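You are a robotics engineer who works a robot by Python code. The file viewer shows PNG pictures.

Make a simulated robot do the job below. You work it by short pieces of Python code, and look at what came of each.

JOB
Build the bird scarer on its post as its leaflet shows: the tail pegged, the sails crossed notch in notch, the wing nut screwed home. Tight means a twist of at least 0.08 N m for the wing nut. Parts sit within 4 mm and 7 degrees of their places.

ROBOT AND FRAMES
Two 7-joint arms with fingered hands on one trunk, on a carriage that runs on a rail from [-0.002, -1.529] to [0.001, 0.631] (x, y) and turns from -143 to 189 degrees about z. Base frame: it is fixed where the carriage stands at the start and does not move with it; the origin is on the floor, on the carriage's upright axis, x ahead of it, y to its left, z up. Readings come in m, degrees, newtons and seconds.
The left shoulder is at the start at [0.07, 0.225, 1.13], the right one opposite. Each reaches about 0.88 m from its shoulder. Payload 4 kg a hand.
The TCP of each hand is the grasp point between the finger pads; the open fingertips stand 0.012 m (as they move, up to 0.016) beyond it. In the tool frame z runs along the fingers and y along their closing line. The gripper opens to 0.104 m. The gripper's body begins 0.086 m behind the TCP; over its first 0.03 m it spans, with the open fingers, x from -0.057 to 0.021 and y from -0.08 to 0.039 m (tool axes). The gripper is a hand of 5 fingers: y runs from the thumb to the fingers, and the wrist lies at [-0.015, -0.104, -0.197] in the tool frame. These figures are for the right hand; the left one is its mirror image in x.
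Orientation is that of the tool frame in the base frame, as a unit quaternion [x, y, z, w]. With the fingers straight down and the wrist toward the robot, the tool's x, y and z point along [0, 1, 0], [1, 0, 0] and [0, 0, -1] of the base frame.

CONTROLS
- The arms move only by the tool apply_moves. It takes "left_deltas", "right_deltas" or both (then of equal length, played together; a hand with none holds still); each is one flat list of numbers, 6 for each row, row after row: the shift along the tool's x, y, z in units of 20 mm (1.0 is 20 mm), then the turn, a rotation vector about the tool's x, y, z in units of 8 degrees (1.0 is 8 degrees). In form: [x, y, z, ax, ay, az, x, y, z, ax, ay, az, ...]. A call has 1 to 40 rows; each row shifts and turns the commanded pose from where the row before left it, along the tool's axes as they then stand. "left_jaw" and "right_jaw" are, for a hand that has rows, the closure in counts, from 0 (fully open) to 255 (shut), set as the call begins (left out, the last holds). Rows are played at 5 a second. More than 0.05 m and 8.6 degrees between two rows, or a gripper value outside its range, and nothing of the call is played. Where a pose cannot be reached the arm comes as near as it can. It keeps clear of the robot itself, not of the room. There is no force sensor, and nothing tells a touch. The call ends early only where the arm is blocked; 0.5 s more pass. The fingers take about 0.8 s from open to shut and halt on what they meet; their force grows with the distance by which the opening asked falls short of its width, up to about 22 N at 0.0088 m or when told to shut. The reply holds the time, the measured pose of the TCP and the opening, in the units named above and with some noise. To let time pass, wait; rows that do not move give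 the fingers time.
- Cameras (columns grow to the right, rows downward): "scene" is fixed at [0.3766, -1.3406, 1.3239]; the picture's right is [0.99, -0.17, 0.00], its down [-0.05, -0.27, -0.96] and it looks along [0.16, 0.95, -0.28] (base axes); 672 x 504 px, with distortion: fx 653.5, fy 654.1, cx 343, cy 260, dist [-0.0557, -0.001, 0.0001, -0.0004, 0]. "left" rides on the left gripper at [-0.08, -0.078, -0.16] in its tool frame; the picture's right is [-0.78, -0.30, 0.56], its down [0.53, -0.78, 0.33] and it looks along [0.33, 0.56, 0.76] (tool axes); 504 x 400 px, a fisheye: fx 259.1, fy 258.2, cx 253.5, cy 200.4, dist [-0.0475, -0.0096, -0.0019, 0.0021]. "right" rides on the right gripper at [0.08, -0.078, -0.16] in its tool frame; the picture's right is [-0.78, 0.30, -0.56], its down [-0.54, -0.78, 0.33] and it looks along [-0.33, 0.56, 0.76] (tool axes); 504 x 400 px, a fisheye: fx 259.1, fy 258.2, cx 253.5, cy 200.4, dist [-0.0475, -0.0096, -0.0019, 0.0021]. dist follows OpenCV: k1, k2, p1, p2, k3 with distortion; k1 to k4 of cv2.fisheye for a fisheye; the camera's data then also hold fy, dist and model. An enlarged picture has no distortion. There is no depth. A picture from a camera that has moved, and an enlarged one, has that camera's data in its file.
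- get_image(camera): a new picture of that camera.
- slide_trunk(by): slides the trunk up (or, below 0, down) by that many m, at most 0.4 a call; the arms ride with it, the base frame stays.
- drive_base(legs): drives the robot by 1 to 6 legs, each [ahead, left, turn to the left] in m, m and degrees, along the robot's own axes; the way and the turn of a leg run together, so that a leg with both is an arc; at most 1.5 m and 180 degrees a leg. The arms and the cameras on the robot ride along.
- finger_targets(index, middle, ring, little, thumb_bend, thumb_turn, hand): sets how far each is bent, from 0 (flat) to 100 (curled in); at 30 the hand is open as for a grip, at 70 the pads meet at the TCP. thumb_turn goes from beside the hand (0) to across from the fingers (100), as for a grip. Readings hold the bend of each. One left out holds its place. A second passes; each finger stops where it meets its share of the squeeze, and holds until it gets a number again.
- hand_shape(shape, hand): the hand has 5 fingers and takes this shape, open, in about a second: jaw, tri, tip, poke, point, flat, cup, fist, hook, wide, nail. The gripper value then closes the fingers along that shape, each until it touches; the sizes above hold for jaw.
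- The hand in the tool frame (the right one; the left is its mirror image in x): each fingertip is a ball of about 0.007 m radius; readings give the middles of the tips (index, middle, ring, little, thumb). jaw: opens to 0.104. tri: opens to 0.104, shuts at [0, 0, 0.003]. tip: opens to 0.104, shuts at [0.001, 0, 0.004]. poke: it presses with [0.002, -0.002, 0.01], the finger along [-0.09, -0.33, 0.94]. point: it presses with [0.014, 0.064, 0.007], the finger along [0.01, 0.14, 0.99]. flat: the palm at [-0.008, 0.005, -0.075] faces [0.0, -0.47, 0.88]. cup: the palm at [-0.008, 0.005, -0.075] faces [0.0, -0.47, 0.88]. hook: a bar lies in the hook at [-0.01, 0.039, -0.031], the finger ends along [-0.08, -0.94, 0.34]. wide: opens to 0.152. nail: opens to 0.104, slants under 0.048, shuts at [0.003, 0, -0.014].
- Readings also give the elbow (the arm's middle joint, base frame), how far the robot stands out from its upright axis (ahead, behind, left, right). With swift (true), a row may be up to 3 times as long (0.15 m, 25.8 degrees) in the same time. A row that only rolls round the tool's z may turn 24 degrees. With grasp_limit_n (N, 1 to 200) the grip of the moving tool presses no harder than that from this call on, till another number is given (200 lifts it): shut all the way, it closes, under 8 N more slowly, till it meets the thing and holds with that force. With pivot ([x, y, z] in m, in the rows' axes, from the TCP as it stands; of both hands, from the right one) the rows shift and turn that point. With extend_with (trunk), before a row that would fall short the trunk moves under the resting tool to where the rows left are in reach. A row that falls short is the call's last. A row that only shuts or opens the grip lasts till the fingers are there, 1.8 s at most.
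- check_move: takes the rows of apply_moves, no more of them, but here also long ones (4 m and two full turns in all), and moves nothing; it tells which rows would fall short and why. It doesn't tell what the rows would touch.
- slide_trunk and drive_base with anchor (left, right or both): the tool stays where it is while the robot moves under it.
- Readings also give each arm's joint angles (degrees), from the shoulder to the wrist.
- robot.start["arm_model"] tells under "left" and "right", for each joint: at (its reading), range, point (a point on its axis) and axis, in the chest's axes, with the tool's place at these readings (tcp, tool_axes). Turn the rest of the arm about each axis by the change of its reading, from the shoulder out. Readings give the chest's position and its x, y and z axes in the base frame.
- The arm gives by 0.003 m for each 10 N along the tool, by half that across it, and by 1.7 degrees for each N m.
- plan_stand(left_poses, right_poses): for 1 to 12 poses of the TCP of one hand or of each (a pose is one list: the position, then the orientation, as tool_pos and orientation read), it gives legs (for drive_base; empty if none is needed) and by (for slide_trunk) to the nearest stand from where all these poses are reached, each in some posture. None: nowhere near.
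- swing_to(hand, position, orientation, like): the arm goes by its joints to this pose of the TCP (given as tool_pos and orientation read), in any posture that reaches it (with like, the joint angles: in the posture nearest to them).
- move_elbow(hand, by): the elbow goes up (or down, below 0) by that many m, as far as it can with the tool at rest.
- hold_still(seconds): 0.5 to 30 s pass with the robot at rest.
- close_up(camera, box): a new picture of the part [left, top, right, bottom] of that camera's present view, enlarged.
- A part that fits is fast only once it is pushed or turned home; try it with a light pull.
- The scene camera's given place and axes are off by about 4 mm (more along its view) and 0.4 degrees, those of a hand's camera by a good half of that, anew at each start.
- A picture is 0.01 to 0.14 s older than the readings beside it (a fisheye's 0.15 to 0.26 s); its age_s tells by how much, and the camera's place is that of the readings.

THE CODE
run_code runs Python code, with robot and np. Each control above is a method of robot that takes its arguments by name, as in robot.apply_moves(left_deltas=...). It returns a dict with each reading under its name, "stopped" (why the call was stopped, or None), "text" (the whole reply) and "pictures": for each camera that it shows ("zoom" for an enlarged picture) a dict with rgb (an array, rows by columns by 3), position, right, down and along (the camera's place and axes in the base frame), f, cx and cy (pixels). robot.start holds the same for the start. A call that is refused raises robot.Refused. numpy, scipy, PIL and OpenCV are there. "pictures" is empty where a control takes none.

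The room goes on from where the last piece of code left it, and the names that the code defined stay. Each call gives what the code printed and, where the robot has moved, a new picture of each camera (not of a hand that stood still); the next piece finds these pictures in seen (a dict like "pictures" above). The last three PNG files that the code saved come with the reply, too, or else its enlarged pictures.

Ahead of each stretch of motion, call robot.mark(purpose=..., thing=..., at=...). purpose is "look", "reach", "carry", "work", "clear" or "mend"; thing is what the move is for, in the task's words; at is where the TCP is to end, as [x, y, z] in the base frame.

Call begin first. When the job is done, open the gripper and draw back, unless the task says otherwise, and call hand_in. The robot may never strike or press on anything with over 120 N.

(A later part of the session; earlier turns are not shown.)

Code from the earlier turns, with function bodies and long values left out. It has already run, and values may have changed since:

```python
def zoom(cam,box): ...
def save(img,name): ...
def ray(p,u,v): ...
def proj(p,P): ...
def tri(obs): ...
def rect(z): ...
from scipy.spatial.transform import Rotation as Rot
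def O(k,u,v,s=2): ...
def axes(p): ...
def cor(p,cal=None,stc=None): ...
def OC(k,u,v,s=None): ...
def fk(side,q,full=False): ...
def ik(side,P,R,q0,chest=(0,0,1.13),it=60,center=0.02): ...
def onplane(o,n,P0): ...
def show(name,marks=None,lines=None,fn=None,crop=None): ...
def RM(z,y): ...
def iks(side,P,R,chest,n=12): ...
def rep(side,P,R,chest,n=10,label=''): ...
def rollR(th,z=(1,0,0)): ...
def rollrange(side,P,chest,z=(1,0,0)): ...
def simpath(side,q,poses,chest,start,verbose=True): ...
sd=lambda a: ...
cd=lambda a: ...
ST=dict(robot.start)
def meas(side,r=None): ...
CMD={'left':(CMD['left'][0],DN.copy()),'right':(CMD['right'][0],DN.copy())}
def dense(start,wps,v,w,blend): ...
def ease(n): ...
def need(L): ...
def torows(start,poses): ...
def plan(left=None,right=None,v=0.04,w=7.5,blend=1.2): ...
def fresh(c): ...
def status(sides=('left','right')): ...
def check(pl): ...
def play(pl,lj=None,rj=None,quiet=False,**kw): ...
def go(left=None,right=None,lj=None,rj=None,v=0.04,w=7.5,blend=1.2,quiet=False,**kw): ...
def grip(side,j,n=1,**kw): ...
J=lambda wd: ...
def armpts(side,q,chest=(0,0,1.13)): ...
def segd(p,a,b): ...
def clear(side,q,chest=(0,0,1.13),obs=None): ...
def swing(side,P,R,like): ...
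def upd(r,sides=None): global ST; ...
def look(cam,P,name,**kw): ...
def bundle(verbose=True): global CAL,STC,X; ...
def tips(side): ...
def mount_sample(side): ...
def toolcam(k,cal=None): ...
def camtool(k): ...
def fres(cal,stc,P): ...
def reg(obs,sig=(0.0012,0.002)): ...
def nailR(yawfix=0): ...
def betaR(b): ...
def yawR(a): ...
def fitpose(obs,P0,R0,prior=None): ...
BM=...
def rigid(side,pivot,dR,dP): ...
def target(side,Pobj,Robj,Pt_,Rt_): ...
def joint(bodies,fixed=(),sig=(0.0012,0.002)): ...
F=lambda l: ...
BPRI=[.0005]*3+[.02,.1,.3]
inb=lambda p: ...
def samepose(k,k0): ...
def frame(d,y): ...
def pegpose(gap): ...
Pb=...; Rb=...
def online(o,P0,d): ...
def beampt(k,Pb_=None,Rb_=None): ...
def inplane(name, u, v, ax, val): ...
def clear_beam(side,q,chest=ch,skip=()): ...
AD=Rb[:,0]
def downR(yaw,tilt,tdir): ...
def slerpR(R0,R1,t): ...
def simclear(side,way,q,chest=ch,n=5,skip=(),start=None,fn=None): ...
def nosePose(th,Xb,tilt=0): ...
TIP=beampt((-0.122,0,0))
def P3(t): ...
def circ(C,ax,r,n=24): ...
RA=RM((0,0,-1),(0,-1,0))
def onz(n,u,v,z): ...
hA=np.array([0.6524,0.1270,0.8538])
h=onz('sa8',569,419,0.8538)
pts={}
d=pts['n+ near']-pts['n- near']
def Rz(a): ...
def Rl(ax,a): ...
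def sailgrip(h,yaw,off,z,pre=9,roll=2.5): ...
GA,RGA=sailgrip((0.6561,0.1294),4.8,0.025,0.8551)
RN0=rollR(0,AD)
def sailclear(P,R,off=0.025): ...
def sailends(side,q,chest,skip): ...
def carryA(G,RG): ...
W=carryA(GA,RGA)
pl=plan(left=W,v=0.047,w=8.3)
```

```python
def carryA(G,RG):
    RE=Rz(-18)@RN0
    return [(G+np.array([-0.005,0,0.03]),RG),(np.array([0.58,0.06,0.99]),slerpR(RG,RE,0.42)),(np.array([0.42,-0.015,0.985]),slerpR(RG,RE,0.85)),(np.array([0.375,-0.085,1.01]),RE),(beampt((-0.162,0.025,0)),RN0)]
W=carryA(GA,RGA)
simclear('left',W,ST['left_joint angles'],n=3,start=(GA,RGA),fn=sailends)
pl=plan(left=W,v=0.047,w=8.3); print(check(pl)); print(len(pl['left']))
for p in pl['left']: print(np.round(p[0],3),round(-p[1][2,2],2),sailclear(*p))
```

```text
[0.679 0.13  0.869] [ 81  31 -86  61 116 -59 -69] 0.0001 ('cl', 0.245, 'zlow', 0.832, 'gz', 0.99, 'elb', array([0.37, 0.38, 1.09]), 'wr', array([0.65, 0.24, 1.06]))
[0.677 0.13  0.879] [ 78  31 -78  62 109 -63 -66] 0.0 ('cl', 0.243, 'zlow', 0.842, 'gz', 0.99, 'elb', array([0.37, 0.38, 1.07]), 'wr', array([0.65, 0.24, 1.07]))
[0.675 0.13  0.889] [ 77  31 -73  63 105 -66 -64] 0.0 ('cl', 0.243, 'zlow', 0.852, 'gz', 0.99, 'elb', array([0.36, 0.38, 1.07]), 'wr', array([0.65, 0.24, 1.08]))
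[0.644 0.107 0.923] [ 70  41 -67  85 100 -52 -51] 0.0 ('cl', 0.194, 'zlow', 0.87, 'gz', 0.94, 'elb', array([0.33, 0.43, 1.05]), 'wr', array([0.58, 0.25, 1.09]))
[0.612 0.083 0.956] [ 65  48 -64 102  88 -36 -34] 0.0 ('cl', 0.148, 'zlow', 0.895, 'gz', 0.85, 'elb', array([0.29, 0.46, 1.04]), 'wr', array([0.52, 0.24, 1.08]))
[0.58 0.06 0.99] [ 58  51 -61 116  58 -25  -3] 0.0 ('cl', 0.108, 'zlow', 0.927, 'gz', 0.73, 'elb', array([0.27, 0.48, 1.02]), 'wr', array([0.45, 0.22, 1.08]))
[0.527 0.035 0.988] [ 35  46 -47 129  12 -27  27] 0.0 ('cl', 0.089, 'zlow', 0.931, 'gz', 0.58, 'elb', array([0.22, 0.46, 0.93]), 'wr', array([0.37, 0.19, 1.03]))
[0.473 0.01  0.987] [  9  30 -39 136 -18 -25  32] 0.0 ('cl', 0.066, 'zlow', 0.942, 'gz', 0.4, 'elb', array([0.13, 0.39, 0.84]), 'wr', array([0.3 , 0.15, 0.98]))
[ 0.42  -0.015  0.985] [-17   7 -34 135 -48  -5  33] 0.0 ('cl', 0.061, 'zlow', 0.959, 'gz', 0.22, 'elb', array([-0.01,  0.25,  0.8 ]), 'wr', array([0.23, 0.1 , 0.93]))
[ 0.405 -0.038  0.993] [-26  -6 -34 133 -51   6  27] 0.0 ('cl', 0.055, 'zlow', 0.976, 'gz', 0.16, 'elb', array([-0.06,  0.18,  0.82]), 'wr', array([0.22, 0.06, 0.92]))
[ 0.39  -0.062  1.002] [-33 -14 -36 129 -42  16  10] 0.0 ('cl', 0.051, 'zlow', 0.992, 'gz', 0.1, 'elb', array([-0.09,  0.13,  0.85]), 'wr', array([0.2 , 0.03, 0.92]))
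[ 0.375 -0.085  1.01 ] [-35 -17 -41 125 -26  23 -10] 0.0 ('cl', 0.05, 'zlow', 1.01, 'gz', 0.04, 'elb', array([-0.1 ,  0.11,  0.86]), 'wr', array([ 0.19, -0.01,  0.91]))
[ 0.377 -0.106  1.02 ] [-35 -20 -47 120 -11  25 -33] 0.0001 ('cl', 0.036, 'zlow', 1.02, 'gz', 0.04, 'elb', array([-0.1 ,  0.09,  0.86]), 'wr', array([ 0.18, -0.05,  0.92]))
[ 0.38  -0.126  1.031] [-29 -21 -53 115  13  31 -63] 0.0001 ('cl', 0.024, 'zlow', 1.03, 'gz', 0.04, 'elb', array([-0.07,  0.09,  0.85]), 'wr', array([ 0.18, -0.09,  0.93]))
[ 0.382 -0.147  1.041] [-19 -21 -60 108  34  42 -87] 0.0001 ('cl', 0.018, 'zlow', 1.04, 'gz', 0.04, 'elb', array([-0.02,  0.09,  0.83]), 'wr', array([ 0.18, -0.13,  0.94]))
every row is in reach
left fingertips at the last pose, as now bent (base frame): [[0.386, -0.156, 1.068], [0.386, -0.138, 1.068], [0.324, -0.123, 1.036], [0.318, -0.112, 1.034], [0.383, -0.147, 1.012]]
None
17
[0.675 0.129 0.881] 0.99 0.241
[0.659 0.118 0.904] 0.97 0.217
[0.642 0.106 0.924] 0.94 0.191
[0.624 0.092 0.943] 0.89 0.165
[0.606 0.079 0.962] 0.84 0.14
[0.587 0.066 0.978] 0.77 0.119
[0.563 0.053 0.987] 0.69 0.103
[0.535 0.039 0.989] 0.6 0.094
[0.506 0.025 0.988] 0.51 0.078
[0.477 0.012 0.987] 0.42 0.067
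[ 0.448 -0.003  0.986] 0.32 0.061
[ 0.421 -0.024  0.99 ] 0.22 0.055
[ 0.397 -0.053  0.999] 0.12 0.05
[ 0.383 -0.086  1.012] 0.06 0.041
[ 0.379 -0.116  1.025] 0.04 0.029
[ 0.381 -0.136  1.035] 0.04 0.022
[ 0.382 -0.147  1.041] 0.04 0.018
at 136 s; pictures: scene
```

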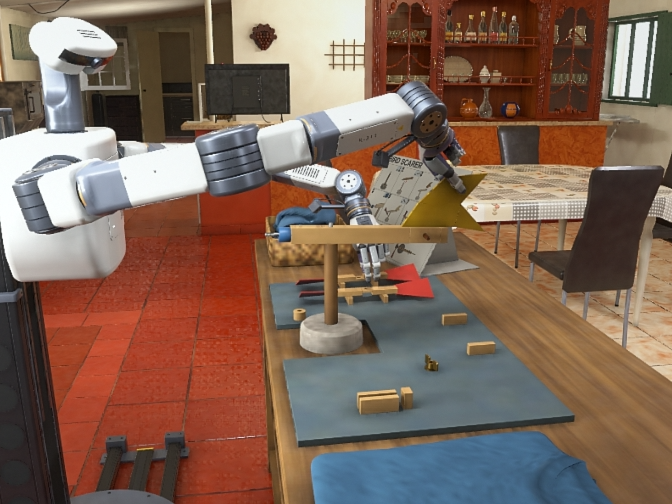

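```python
grip('left',255,grasp_limit_n=11)
print(ST['left_fingertips'],tips('left'))
look('left',hA+[0.02,0,0],'sa10',mag=4)
look('scene',hA+[0.01,0,0],'sa10s',mag=6,marks=tips('left'))
```

```text
left P [0.6795 0.1307 0.86  ] dP mm [-1.   0.6  0.9] dR [-0.2  0.  -0.1] w 0.0167 q [  87.   31. -100.   61.  128.  -54.  -73.] elb [0.3702, 0.3805, 1.111]
t 137.5 chest [0.0004, 0.0001, 1.1278] stopped None
[[-0.0093, 0.0178, 0.005], [0.009, 0.0158, 0.0038], [0.0247, -0.0073, -0.0583], [0.0363, -0.0079, -0.0638], [0.0, -0.0151, 0.0032]] [array([0.6725, 0.112 , 0.8544]), array([0.6901, 0.1156, 0.8584]), array([0.694 , 0.1419, 0.921 ]), array([0.7045, 0.1437, 0.9282]), array([0.6789, 0.1456, 0.8561])]
at 138 s; pictures: scene, left, sa10.png, sa10s.png
```

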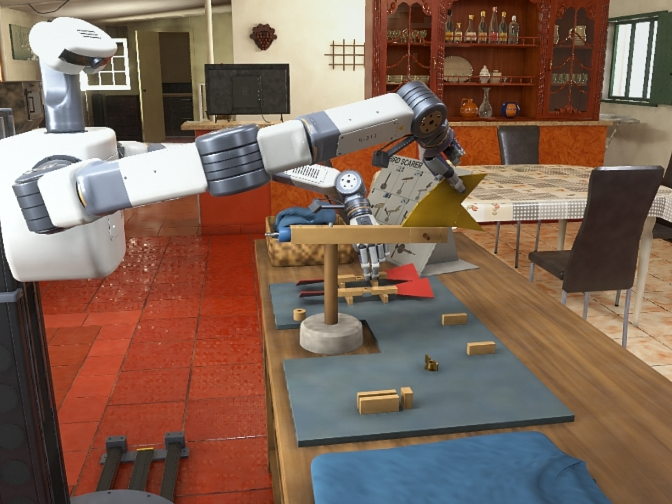

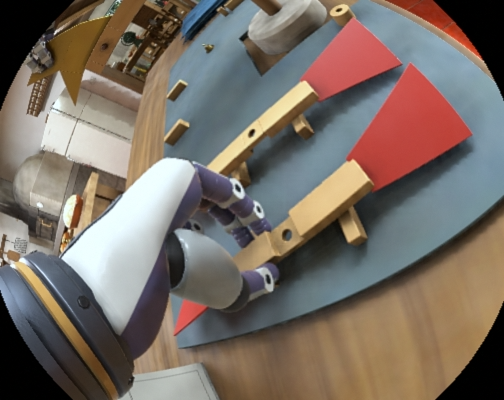

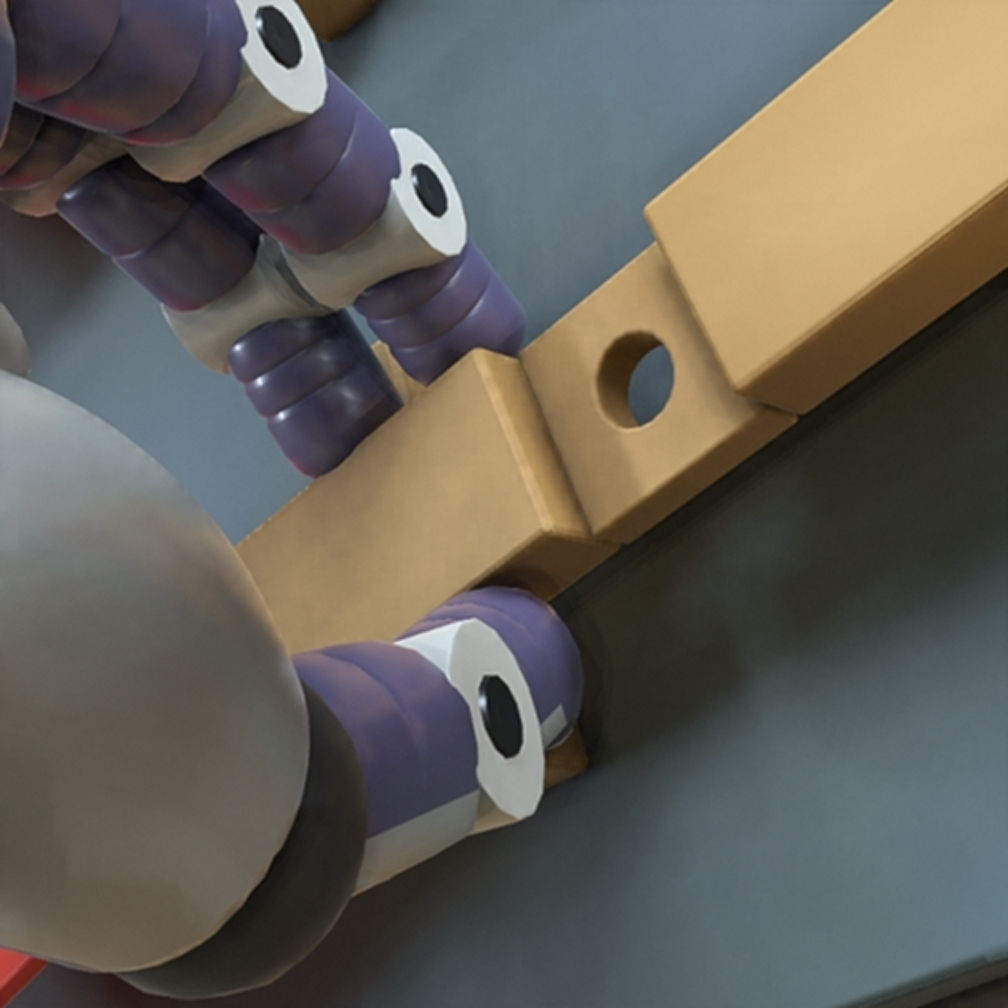

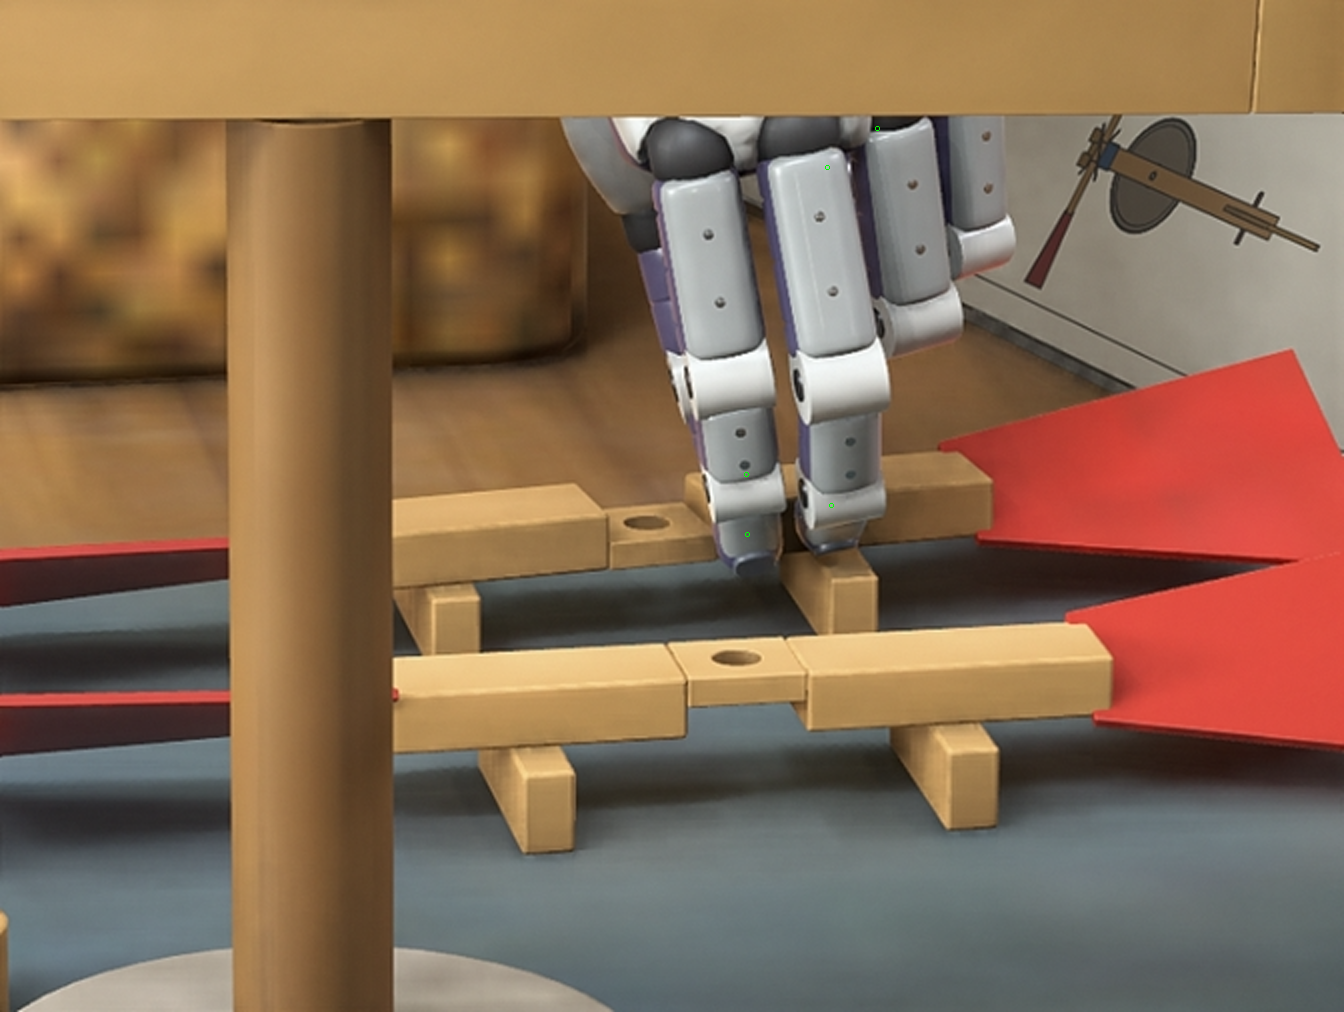

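```python
robot.mark(purpose='carry',thing='first sail',at=[0.441,-0.147,1.039])
W=carryA(GA,RGA); W[0]=(GA+np.array([-0.003,0,0.04]),RGA)
go(left=W,v=0.047,w=8.3)
print(ST['left_fingertips'])
look('left',TIP-0.025*AD,'sa11',mag=3)
look('scene',TIP-0.02*AD,'sa11s',mag=5)
```

```text
t: 141.5
left_tool_pos: [0.3774, -0.1322, 1.032]
left_orientation: [0.526, 0.494, 0.475, 0.504]
left_gripper_width: 0.0161
left_shape: tri
left_bend: [63.0, 64.0, 100.0, 100.0, 64.0, 100.0]
left_fingertips: [[-0.0082, 0.016, 0.0037], [0.0092, 0.0155, 0.0036], [0.0256, -0.0046, -0.0661], [0.0364, -0.0061, -0.0703], [0.0011, -0.0158, 0.0028]]
left_joint angles: [38.8, -2.6, -96.6, 112.9, 92.3, 95.2, -113.2]
left_elbow: [0.2791, 0.1882, 0.8634]
left hand out of reach, approached as far as the arm can: row 16 (row 16: the arm would meet the robot's body; short by 0.004 m and 1.0 degrees)
right_too
left P [ 0.3774 -0.1322  1.032 ] dP mm [-4.8 14.7 -8.9] dR [ 0.1  0.3 -4.3] w 0.0161 q [  39.   -3.  -97.  113.   92.   95. -113.] elb [0.2791, 0.1882, 0.8634]
right P [ 0.7909 -0.1648  1.1174] dP mm [ 0.3 -0.1  0.9] dR [-0.1 -0.1  0.1] w 0.0014 q [104.  27. -92.  45. 130. -56. -94.] elb [0.3742, -0.3626, 1.2036]
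t 141.5 chest [-0.0, -0.0001, 1.1307] stopped None
Traceback (most recent call last):
  File "code117", line 3, in <module>
    go(left=W,v=0.047,w=8.3)
    ~~^^^^^^^^^^^^^^^^^^^^^^
  File "code12", line 66, in go
    return play(plan(left,right,v,w,blend),lj,rj,quiet,**kw)
  File "code12", line 62, in play
    print(r['text'][:600]); status(); raise RuntimeError('stopped')
                                      ^^^^^^^^^^^^^^^^^^^^^^^^^^^^^
RuntimeError: stopped
at 142 s; pictures: scene, left
```

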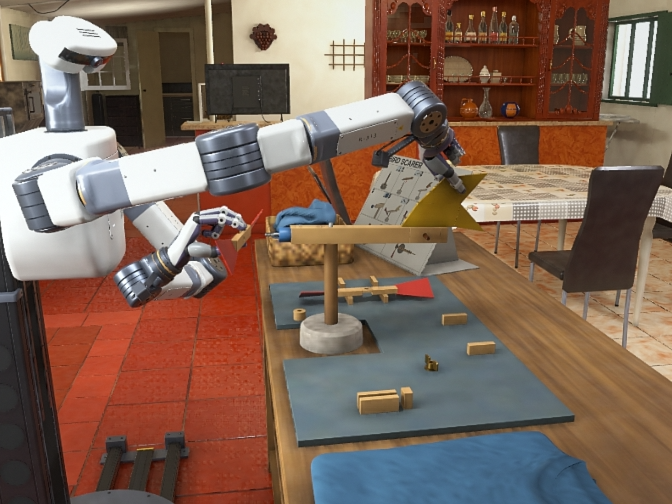

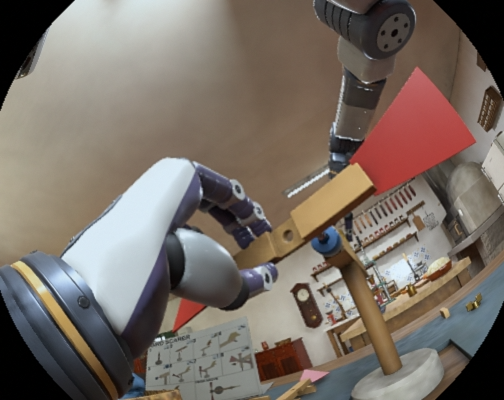

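```python
r=robot.check_move(left_deltas=[0,0,0,0,0,0]); print(r['text'])
print(tips('left'))
print(ST['text'][500:1500])
look('left',TIP-0.025*AD+[0,0.01,0],'sa11',mag=3)
look('scene',TIP-0.02*AD,'sa11s',mag=5)
```

```text
every row is in reach
left fingertips at the last pose, as now bent (base frame): [[0.383, -0.14, 1.05], [0.384, -0.123, 1.049], [0.315, -0.103, 1.031], [0.311, -0.091, 1.03], [0.382, -0.131, 1.018]]
[array([ 0.3812, -0.1407,  1.0478]), array([ 0.3822, -0.1233,  1.0474]), array([ 0.3129, -0.1026,  1.0302]), array([ 0.3093, -0.0916,  1.0289]), array([ 0.3796, -0.1312,  1.0161])]
an: row 16 (row 16: the arm would meet the robot's body; short by 0.004 m and 1.0 degrees)
right_tool_pos: [0.7909, -0.1648, 1.1174]
right_orientation: [-0.004, 0.936, 0.034, 0.349]
right_gripper_width: 0.0014
right_shape: tri
right_bend: [70.0, 70.0, 100.0, 100.0, 69.0, 100.0]
right_fingertips: [[0.0087, 0.0062, 0.0038], [-0.0095, 0.007, 0.0034], [-0.0258, -0.0043, -0.065], [-0.0373, -0.0056, -0.07], [0.0001, -0.009, 0.003]]
right_joint angles: [103.7, 27.0, -92.2, 45.0, 129.6, -56.2, -93.9]
right_elbow: [0.3742, -0.3626, 1.2036]
left joints allow a turn about the tool's z of: [80.0, 0.0]
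trunk travel left (down, up): [-0.625, 0.315]
robot x, y, heading: [0.0006, -0.0001, 0.0]
stands out: [0.812, 0.228, 0.851, 1.749]
chest position: [-0.0, -0.0001, 1.1307]
chest axes: [[1.0, 0.0001, -0.0001], [-0.0001, 1.0, -0.0003], [0.0001, 0.0003, 1.0]]
at 142 s; pictures: scene, sa11.png, sa11s.png
```

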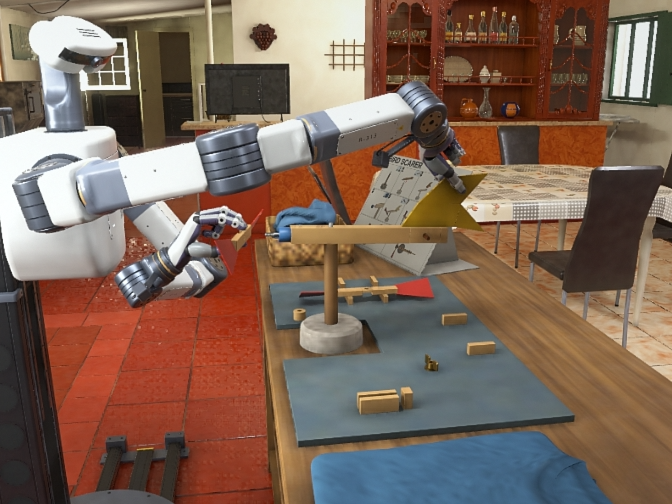

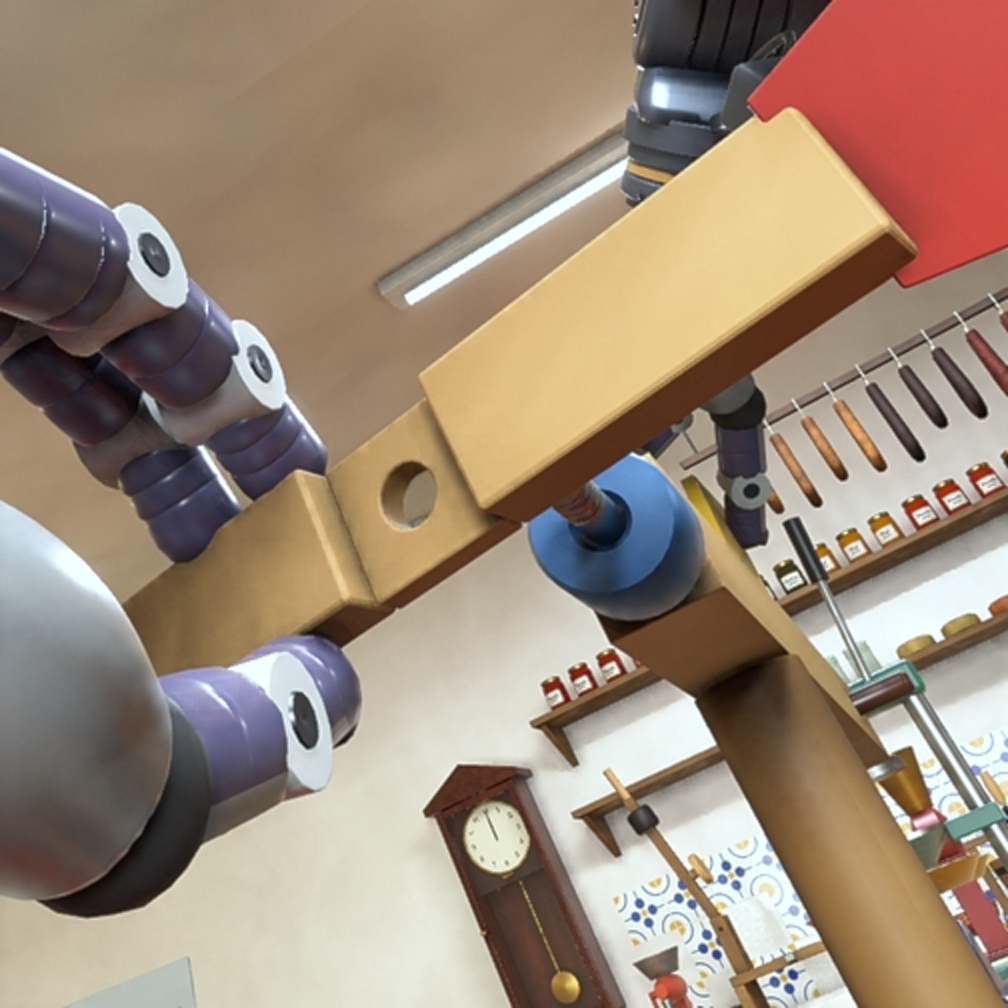

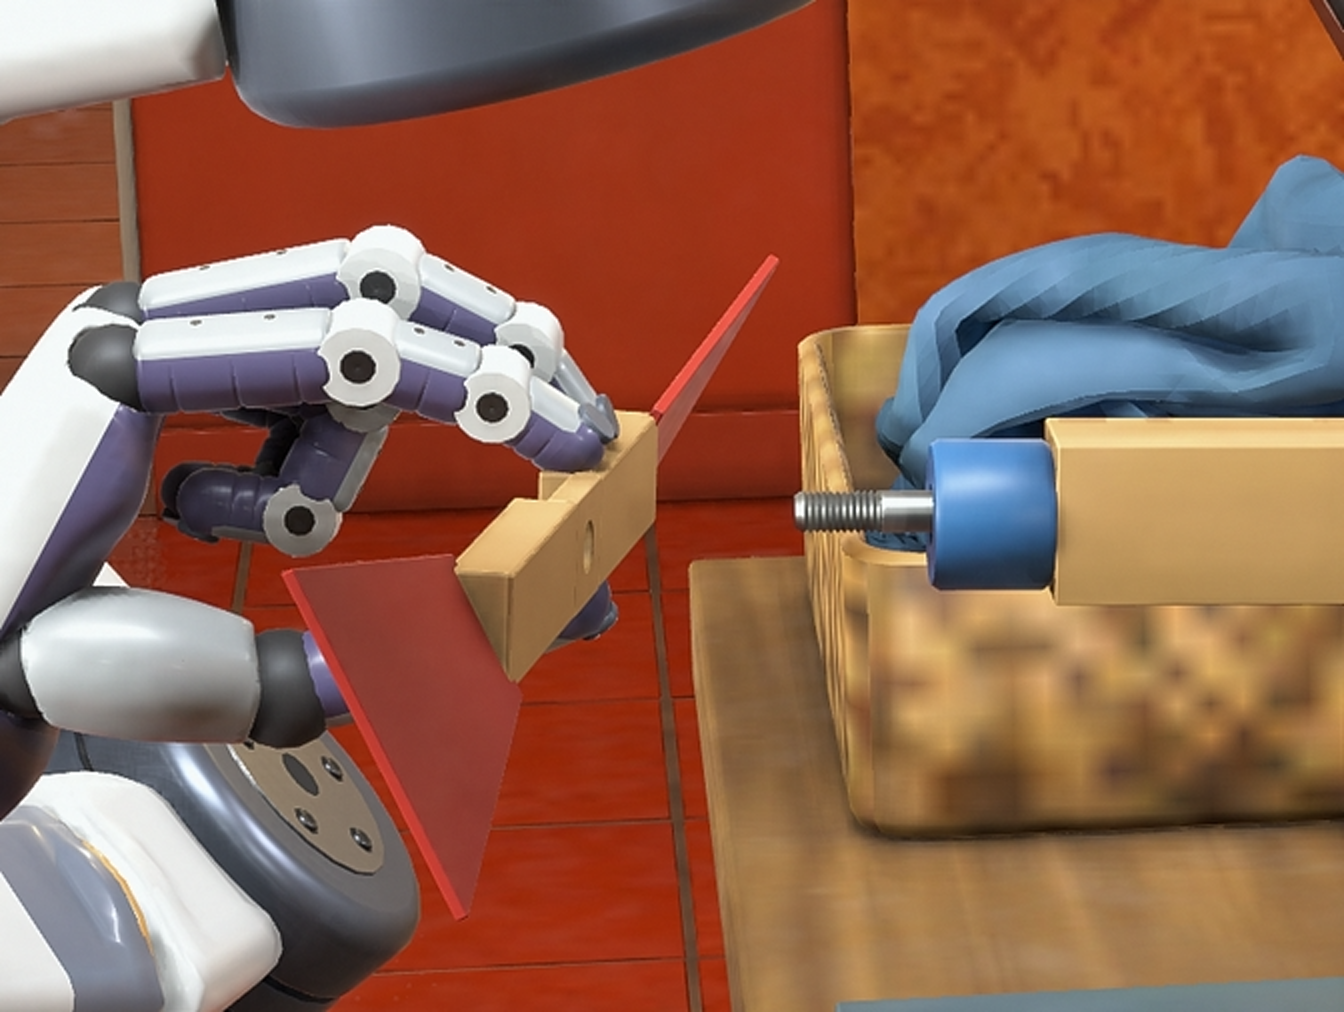

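```python
SM={'hole':(0,0,0),'holeb':(0,0,-0.006),'nmf':(-0.0117,-0.0105,0.006),'nmn':(-0.0117,0.0105,0.006),'npf':(0.0117,-0.0105,0.006),'npn':(0.0117,0.0105,0.006),
 'ef':(-0.07,-0.0105,0.006),'en':(-0.07,0.0105,0.006),'enb':(-0.07,0.011,-0.006),'efb':(-0.07,-0.011,-0.006),'pfb':(0.07,-0.011,-0.006),'pnb':(0.07,0.011,-0.006),
 't1':(0.15,-0.028,-0.015),'t2':(0.15,0.028,0.015),'t3':(-0.15,-0.028,0.015),'t4':(-0.15,0.028,-0.015)}
SM={k:np.array(v,float) for k,v in SM.items()}
Pm,Rm=meas('left')
S2T=np.diag([1,-1,-1.])
obs=[('sa11',410,494,SM['hole']),('sa11',420,374,SM['nmf']),('sa11',482,503,SM['nmn']),('sa11',297,470,SM['npf']),('sa11',343,600,SM['npn']),('sa11',791,108,SM['ef']),('sa11',891,224,SM['en']),('sa11',917,253,SM['enb']),
 ('sa11s',287,572,SM['t3']),('sa11s',463,917,SM['t4']),('sa11s',774,258,SM['t1']),('sa11s',587,547,SM['holeb']),('sa11s',511,574,SM['efb']),('sa11s',510,680,SM['enb']),('sa11s',657,415,SM['pfb']),('sa11s',655,520,SM['pnb'])]
out=fitpose(obs,Pm+Rm@[-0.025,0,0.004],Rm@S2T); print(out)
print(BPRI)
```

```text
fit [ 0.38   -0.1585  1.0324] rot [-73.04 -57.83  62.84] res [ -2.3  -1.3  -3.4   1.9  -2.5   1.6   0.   -1.7   5.2  -3.8  -9.9 -13.7  -5.3  -2.6   4.    4.   -0.7   2.4   4.7   1.9  -1.    0.9   2.4   1.1   2.9   0.5
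   2.6  17.    1.4  -0.5   1.6   4.7]
(array([ 0.38  , -0.1585,  1.0324]), array([[ 0.2027, -0.0553, -0.9777],
       [ 0.9789, -0.015 ,  0.2038],
       [-0.026 , -0.9984,  0.0511]]))
[0.0005, 0.0005, 0.0005, 0.02, 0.1, 0.3]
at 142 s; pictures: none, as the robot has not moved
```

```python
obs2=[o for i,o in enumerate(obs) if i not in (5,13)]
Ps,Rs=fitpose(obs2,out[0],out[1])
Pm,Rm=meas('left')
CMD['left']=(Pm+np.array([0.0019,0.0003,0.0016]),Rm)
print('sail in tool',np.round(Rm.T@(Ps-Pm)*1000,1),np.round(Rot.from_matrix(Rm.T@Rs@S2T).as_rotvec(degrees=True),1))
def sailR(spin):
    # Z outward, X to the left (spin 0) ; spin about the axle
    Zs=-AD; Xs=np.cross([0,0,1.],AD); Xs/=np.linalg.norm(Xs)
    R=np.array([Xs,np.cross(Zs,Xs),Zs]).T
    return Rot.from_rotvec(AD*np.radians(spin)).as_matrix()@R
RSA=sailR(0)
def goal(Xb,Yb=0,Zb=0,Rt=None): return target('left',Ps,Rs,beampt((Xb,Yb,Zb)),RSA if Rt is None else Rt)
T1=goal(-0.133); T2=goal(-0.1035)
print(T1,T2)
P,R=CMD['left']
W=[((P+T1[0])/2+np.array([0.002,0,0]),slerpR(R,T1[1],0.4)),T1,T2]
print(check(plan(left=W,v=0.012,w=4)))
mk=[Ps+Rs@v for v in SM.values()]+[TIP,beampt((-0.0975,0,-0.0007))]+[beampt(k) for k in ('nnb','nfb')]
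show('sa11',mk); show('sa11s',mk)
```

```text
fit [ 0.3798 -0.1586  1.0324] rot [-73.   -57.72  62.85] res [-2.5 -1.7 -3.6  1.3 -2.8  1.1 -0.2 -2.1  4.9 -4.2 -5.4 -3.8  4.1  2.9 -2.2  2.   2.6  1.8 -1.   1.4  1.5  1.3  1.7  0.5  0.9 -0.2  0.9  5. ]
sail in tool [-26.2   0.6   4. ] [ 0.8 -8.3 -1.2]
(array([ 0.4052, -0.1456,  1.0415]), array([[-0.1585,  0.0249,  0.987 ],
       [ 0.987 , -0.0218,  0.1591],
       [ 0.0255,  0.9995, -0.0211]])) (array([ 0.4347, -0.1452,  1.0404]), array([[-0.1585,  0.0249,  0.987 ],
       [ 0.987 , -0.0218,  0.1591],
       [ 0.0255,  0.9995, -0.0211]]))
every row is in reach
left fingertips at the last pose, as now bent (base frame): [[0.44, -0.153, 1.056], [0.437, -0.136, 1.056], [0.365, -0.131, 1.038], [0.359, -0.12, 1.037], [0.437, -0.144, 1.025]]
None
at 142 s; pictures: scene, sa11.png, sa11s.png
```

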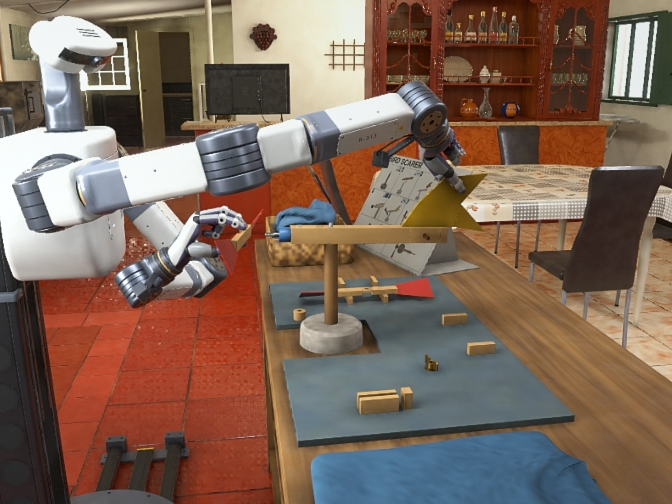

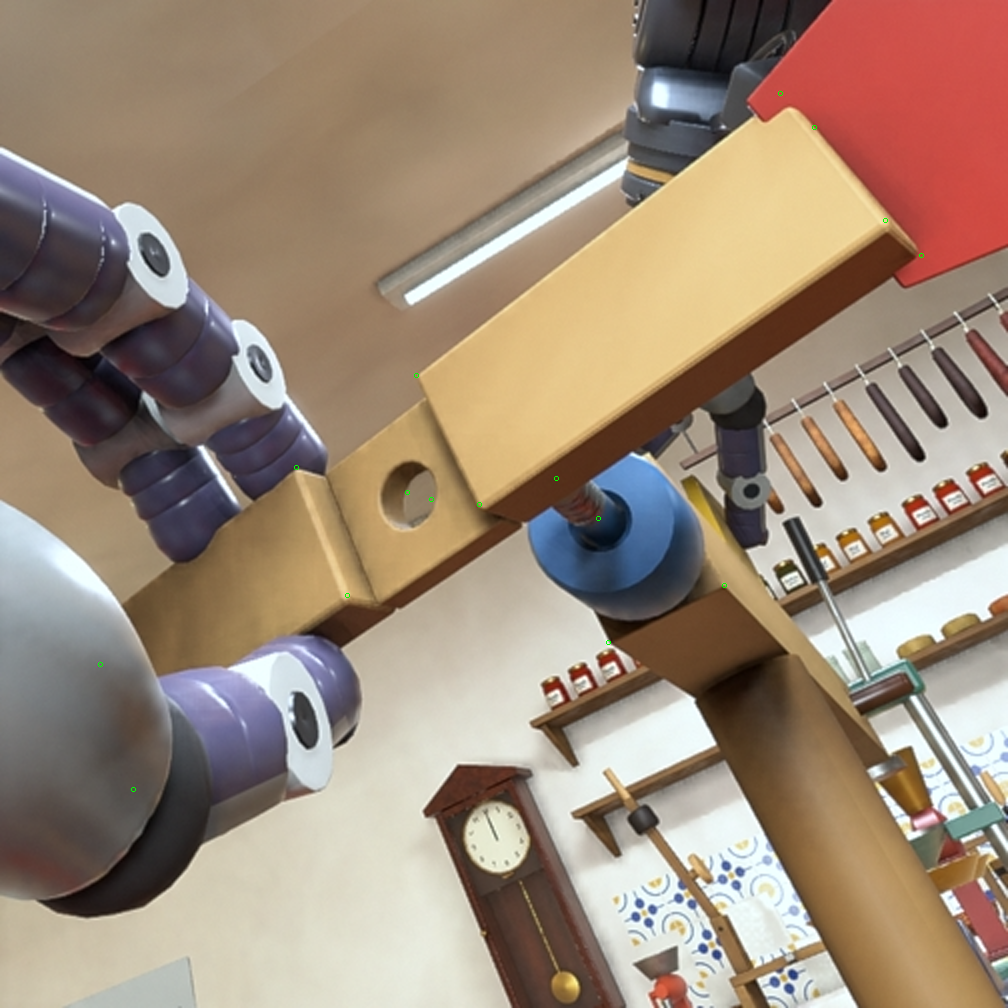

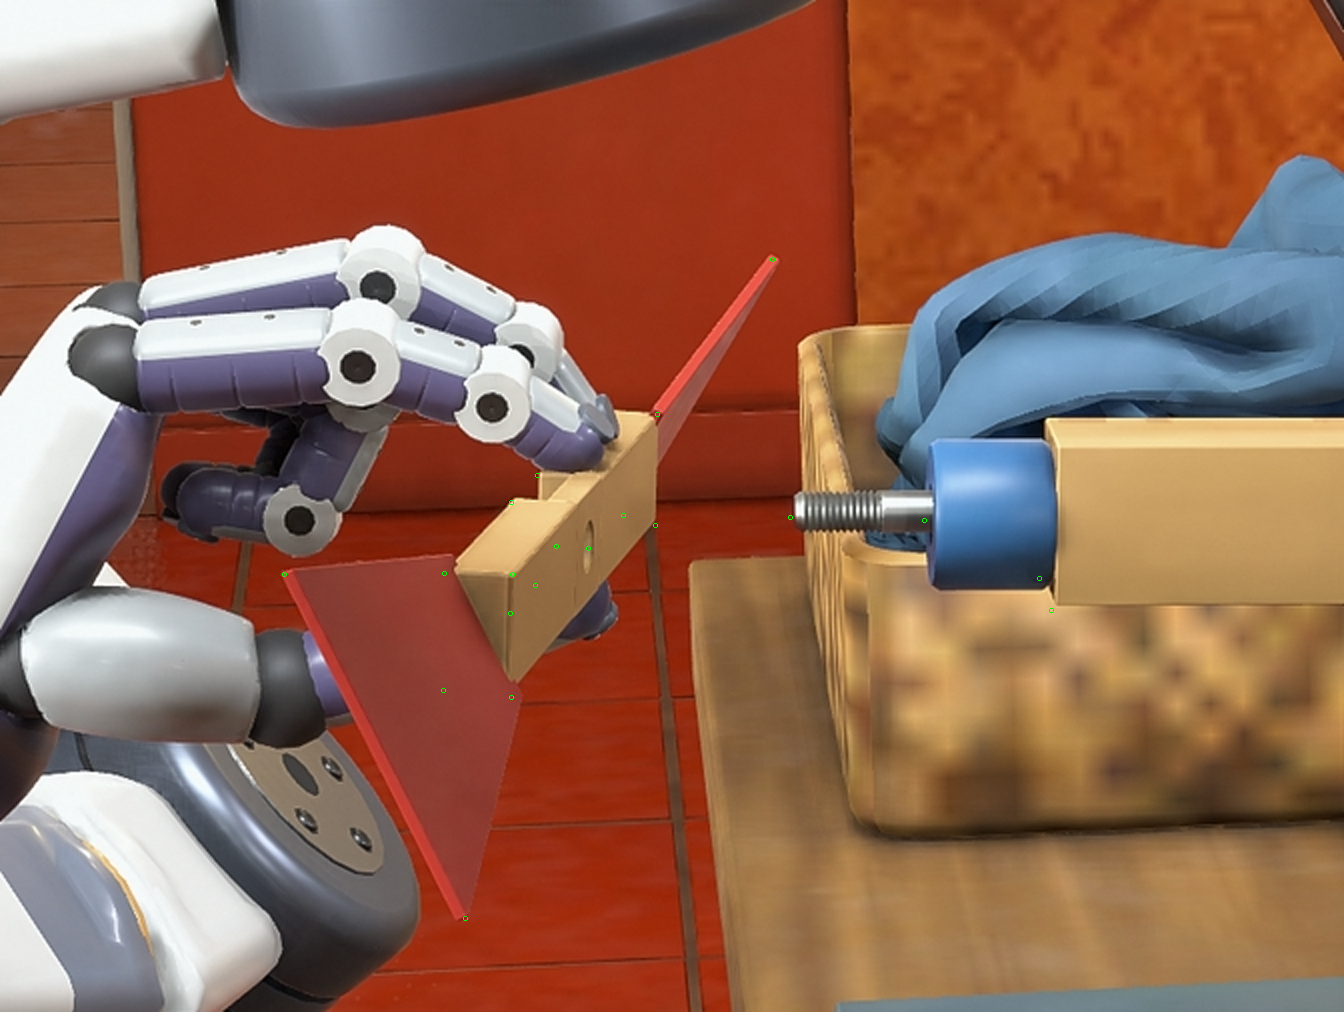

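```python
T1=goal(-0.1315,0,0.001)
P,R=CMD['left']
go(left=[((P+T1[0])/2+np.array([0.002,0,0]),slerpR(R,T1[1],0.45)),T1],v=0.010,w=4)
print(ST['left_fingertips'])
look('left',TIP,'sa12',mag=4)
look('scene',TIP,'sa12s',mag=6)
```

```text
left P [ 0.4052 -0.1451  1.0427] dP mm [-1.6  0.5  0.2] dR [-0.  -0.1  0.1] w 0.0166 q [  36.  -10.  -90.  101.   87.   96. -118.] elb [0.2635, 0.1433, 0.8608]
t 143.2 chest [-0.0, -0.0003, 1.1304] stopped None
[[-0.0092, 0.0169, 0.0044], [0.0092, 0.0155, 0.0036], [0.0256, -0.0046, -0.0661], [0.0364, -0.0061, -0.0703], [0.0011, -0.0158, 0.0028]]
at 143 s; pictures: scene, left, sa12.png, sa12s.png
```

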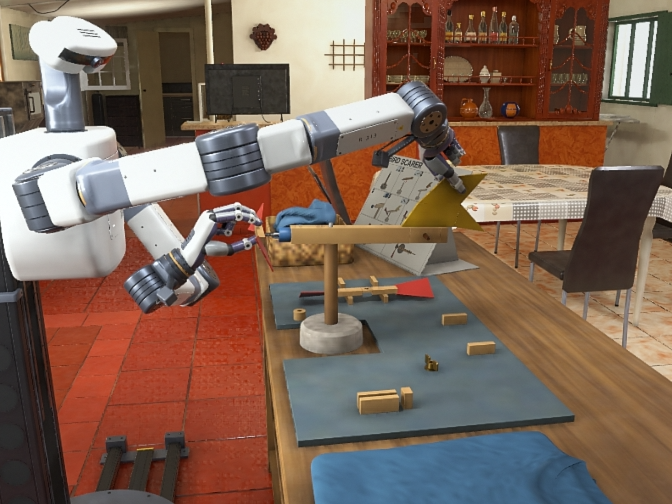

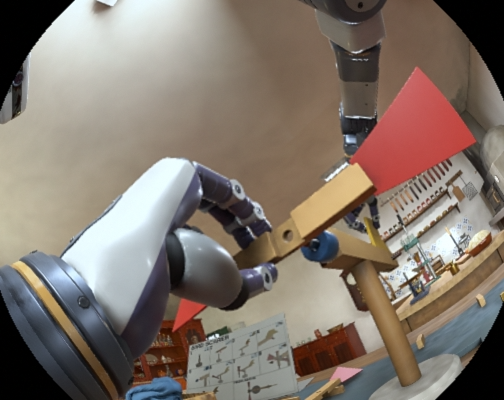

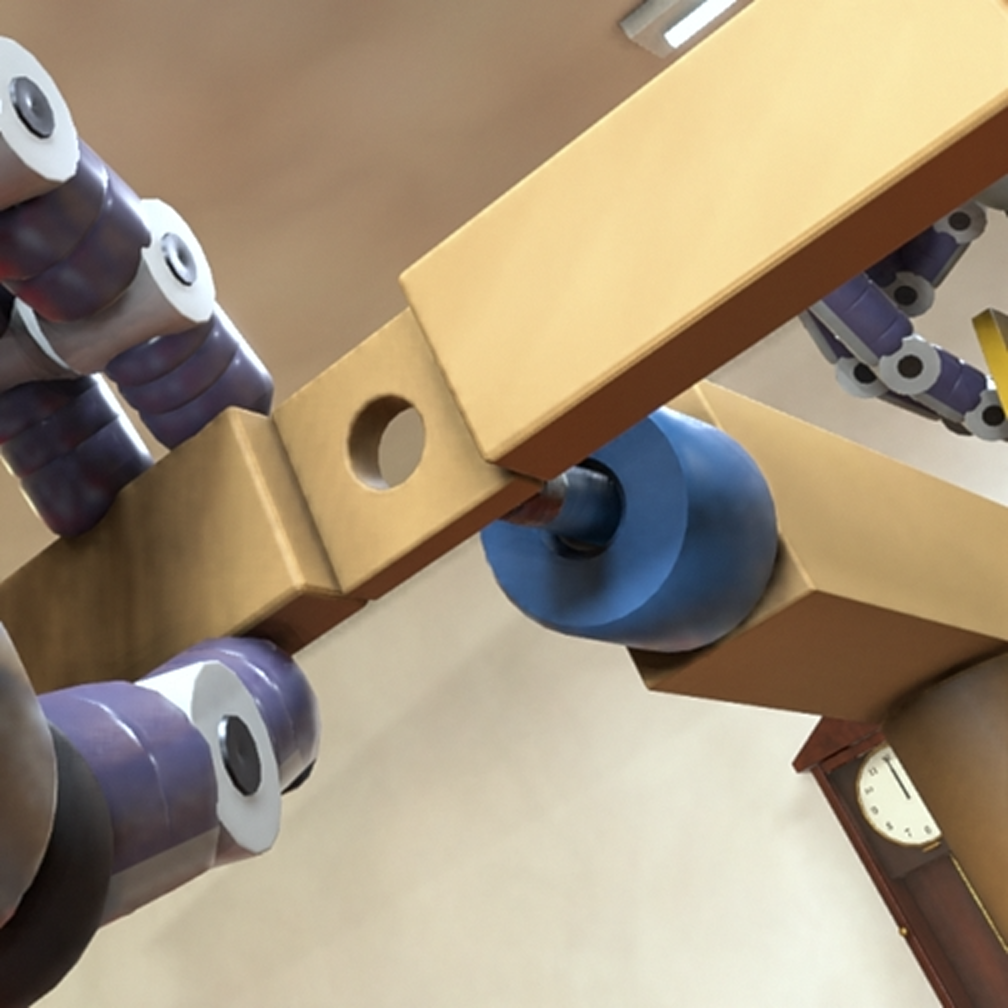

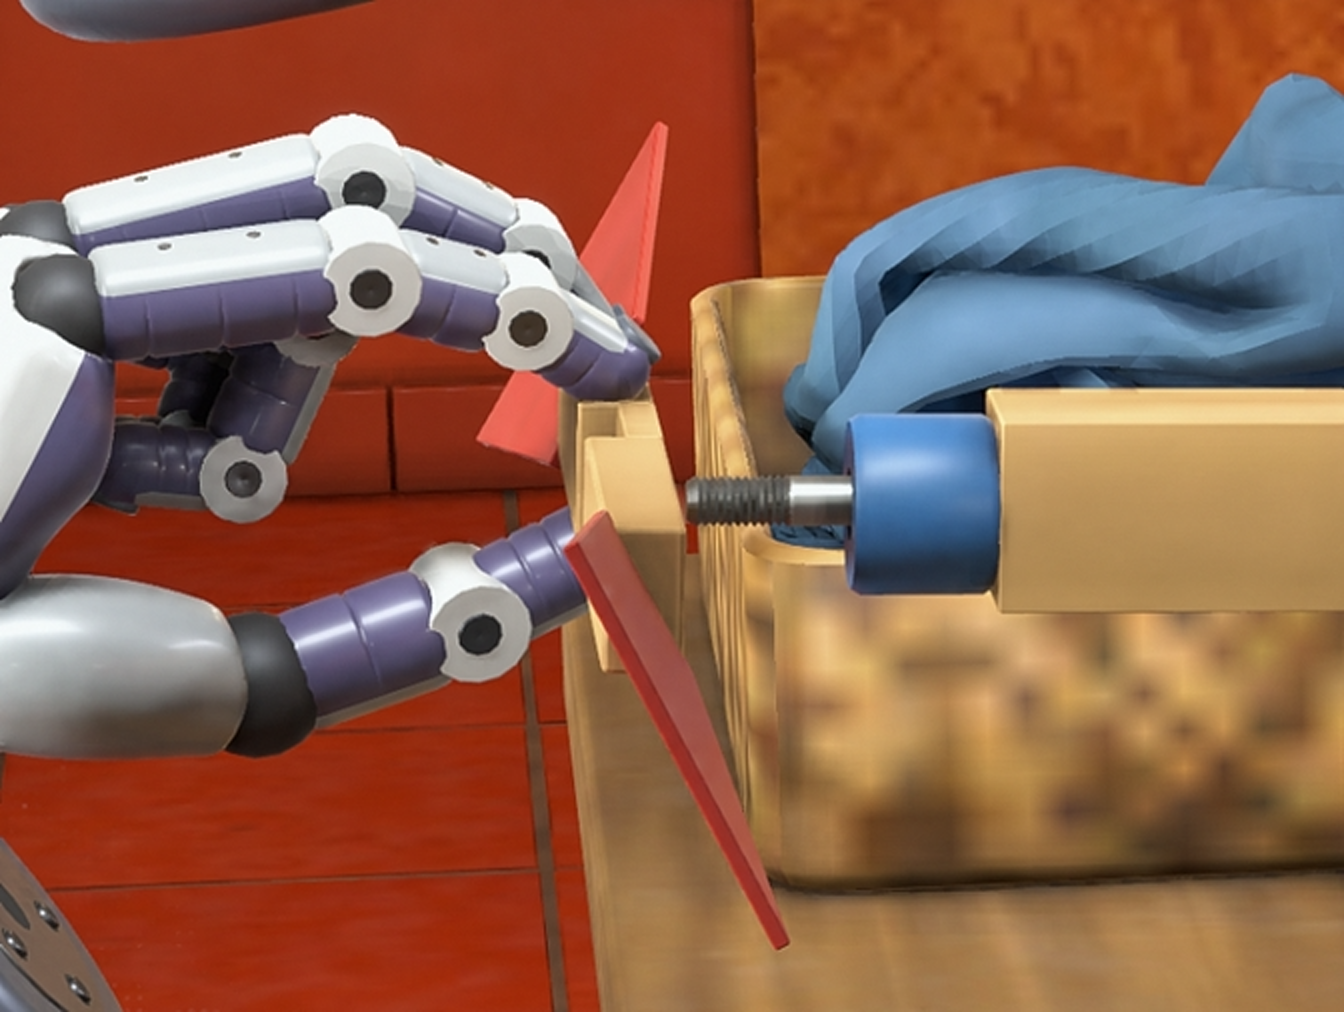

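```python
BM['tip']=(-0.122,0,0); BM['thr']=(-0.1058,0,0); BM['spo']=(-0.0968,0,-0.0006)
BMv={k:np.array(v,float) for k,v in BM.items()}
Pm,Rm=meas('left')
obsS=[('sa12',387,442,SM['hole']),('sa12',400,278,SM['nmf']),('sa12',490,458,SM['nmn']),('sa12',229,407,SM['npf']),('sa12',298,590,SM['npn']),
 ('sa12s',568,546,SM['t3']),('sa12s',782,947,SM['t4']),('sa12s',662,124,SM['t1']),('sa12s',480,442,SM['t2']),('sa12s',584,437,SM['nmf']),('sa12s',578,403,SM['npf'])]
obsB=[('sa12',811,592,BMv['nnb']),('sa12',650,690,BMv['nfb']),('sa12',699,384,BMv['nnt']),('sa12',586,511,BMv['spo']),
 ('sa12s',687,500,BMv['tip']),('sa12s',1003,424,BMv['nnt']),('sa12s',1001,611,BMv['nnb']),('sa12s',987,390,BMv['nft'])]
o=joint([(obsS,beampt((-0.1315,0,0)),RSA,None),(obsB,Pb,Rb,[0.002,0.002,0.002,0.01,0.01,0.01])])
print(o)
```

```text
res 0 sa12 (490, 458) [-4.  1.]
   res 0 sa12 (298, 590) [ 3.4 -2.6]
   res 1 sa12 (811, 592) [8.7 1.2]
   res 1 sa12 (699, 384) [-3.9 -8.9]
pose [ 0.4129 -0.1699  1.0424] [-66.51 -67.57  71.38]
pose [ 0.5454 -0.1688  1.0351] [0.45 2.36 0.94]
   left67 [ 0.4 -0.   1.4] [ 0.02  0.   -0.06]
[(array([ 0.4129, -0.1699,  1.0424]), array([[-0.015 , -0.0555, -0.9983],
       [ 0.9999, -0.0002, -0.015 ],
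       [ 0.0007, -0.9985,  0.0554]])), (array([ 0.5454, -0.1688,  1.0351]), array([[ 0.999 , -0.0163,  0.0412],
       [ 0.0166,  0.9998, -0.0075],
       [-0.0411,  0.0082,  0.9991]]))]
at 143 s; pictures: none, as the robot has not moved
```

```python
(Ps,Rs),(Pb2,Rb2)=o
d=Rb2.T@(Ps-Pb2); print(np.round(d*1000,2), np.round(Rb2.T@Rs,3))
mk=circ(Ps,Rs[:,2],0.0046,12)+circ(Pb2+Rb2@[d[0],0,0],Rb2[:,0],0.0037,8)+circ(Pb2+Rb2@BMv['thr'],Rb2[:,0],0.0038,12)+circ(Pb2+Rb2@BMv['spo'],Rb2[:,0],0.013,24)+[Pb2+Rb2@BMv[k] for k in ('nnb','nfb','nnt','tip')]
show('sa12',mk); show('sa12s',mk)
```

```text
[-132.72    1.05    1.84] [[ 0.002 -0.014 -1.   ]
 [ 1.    -0.007  0.002]
 [-0.007 -1.     0.014]]
at 143 s; pictures: sa12.png, sa12s.png
```

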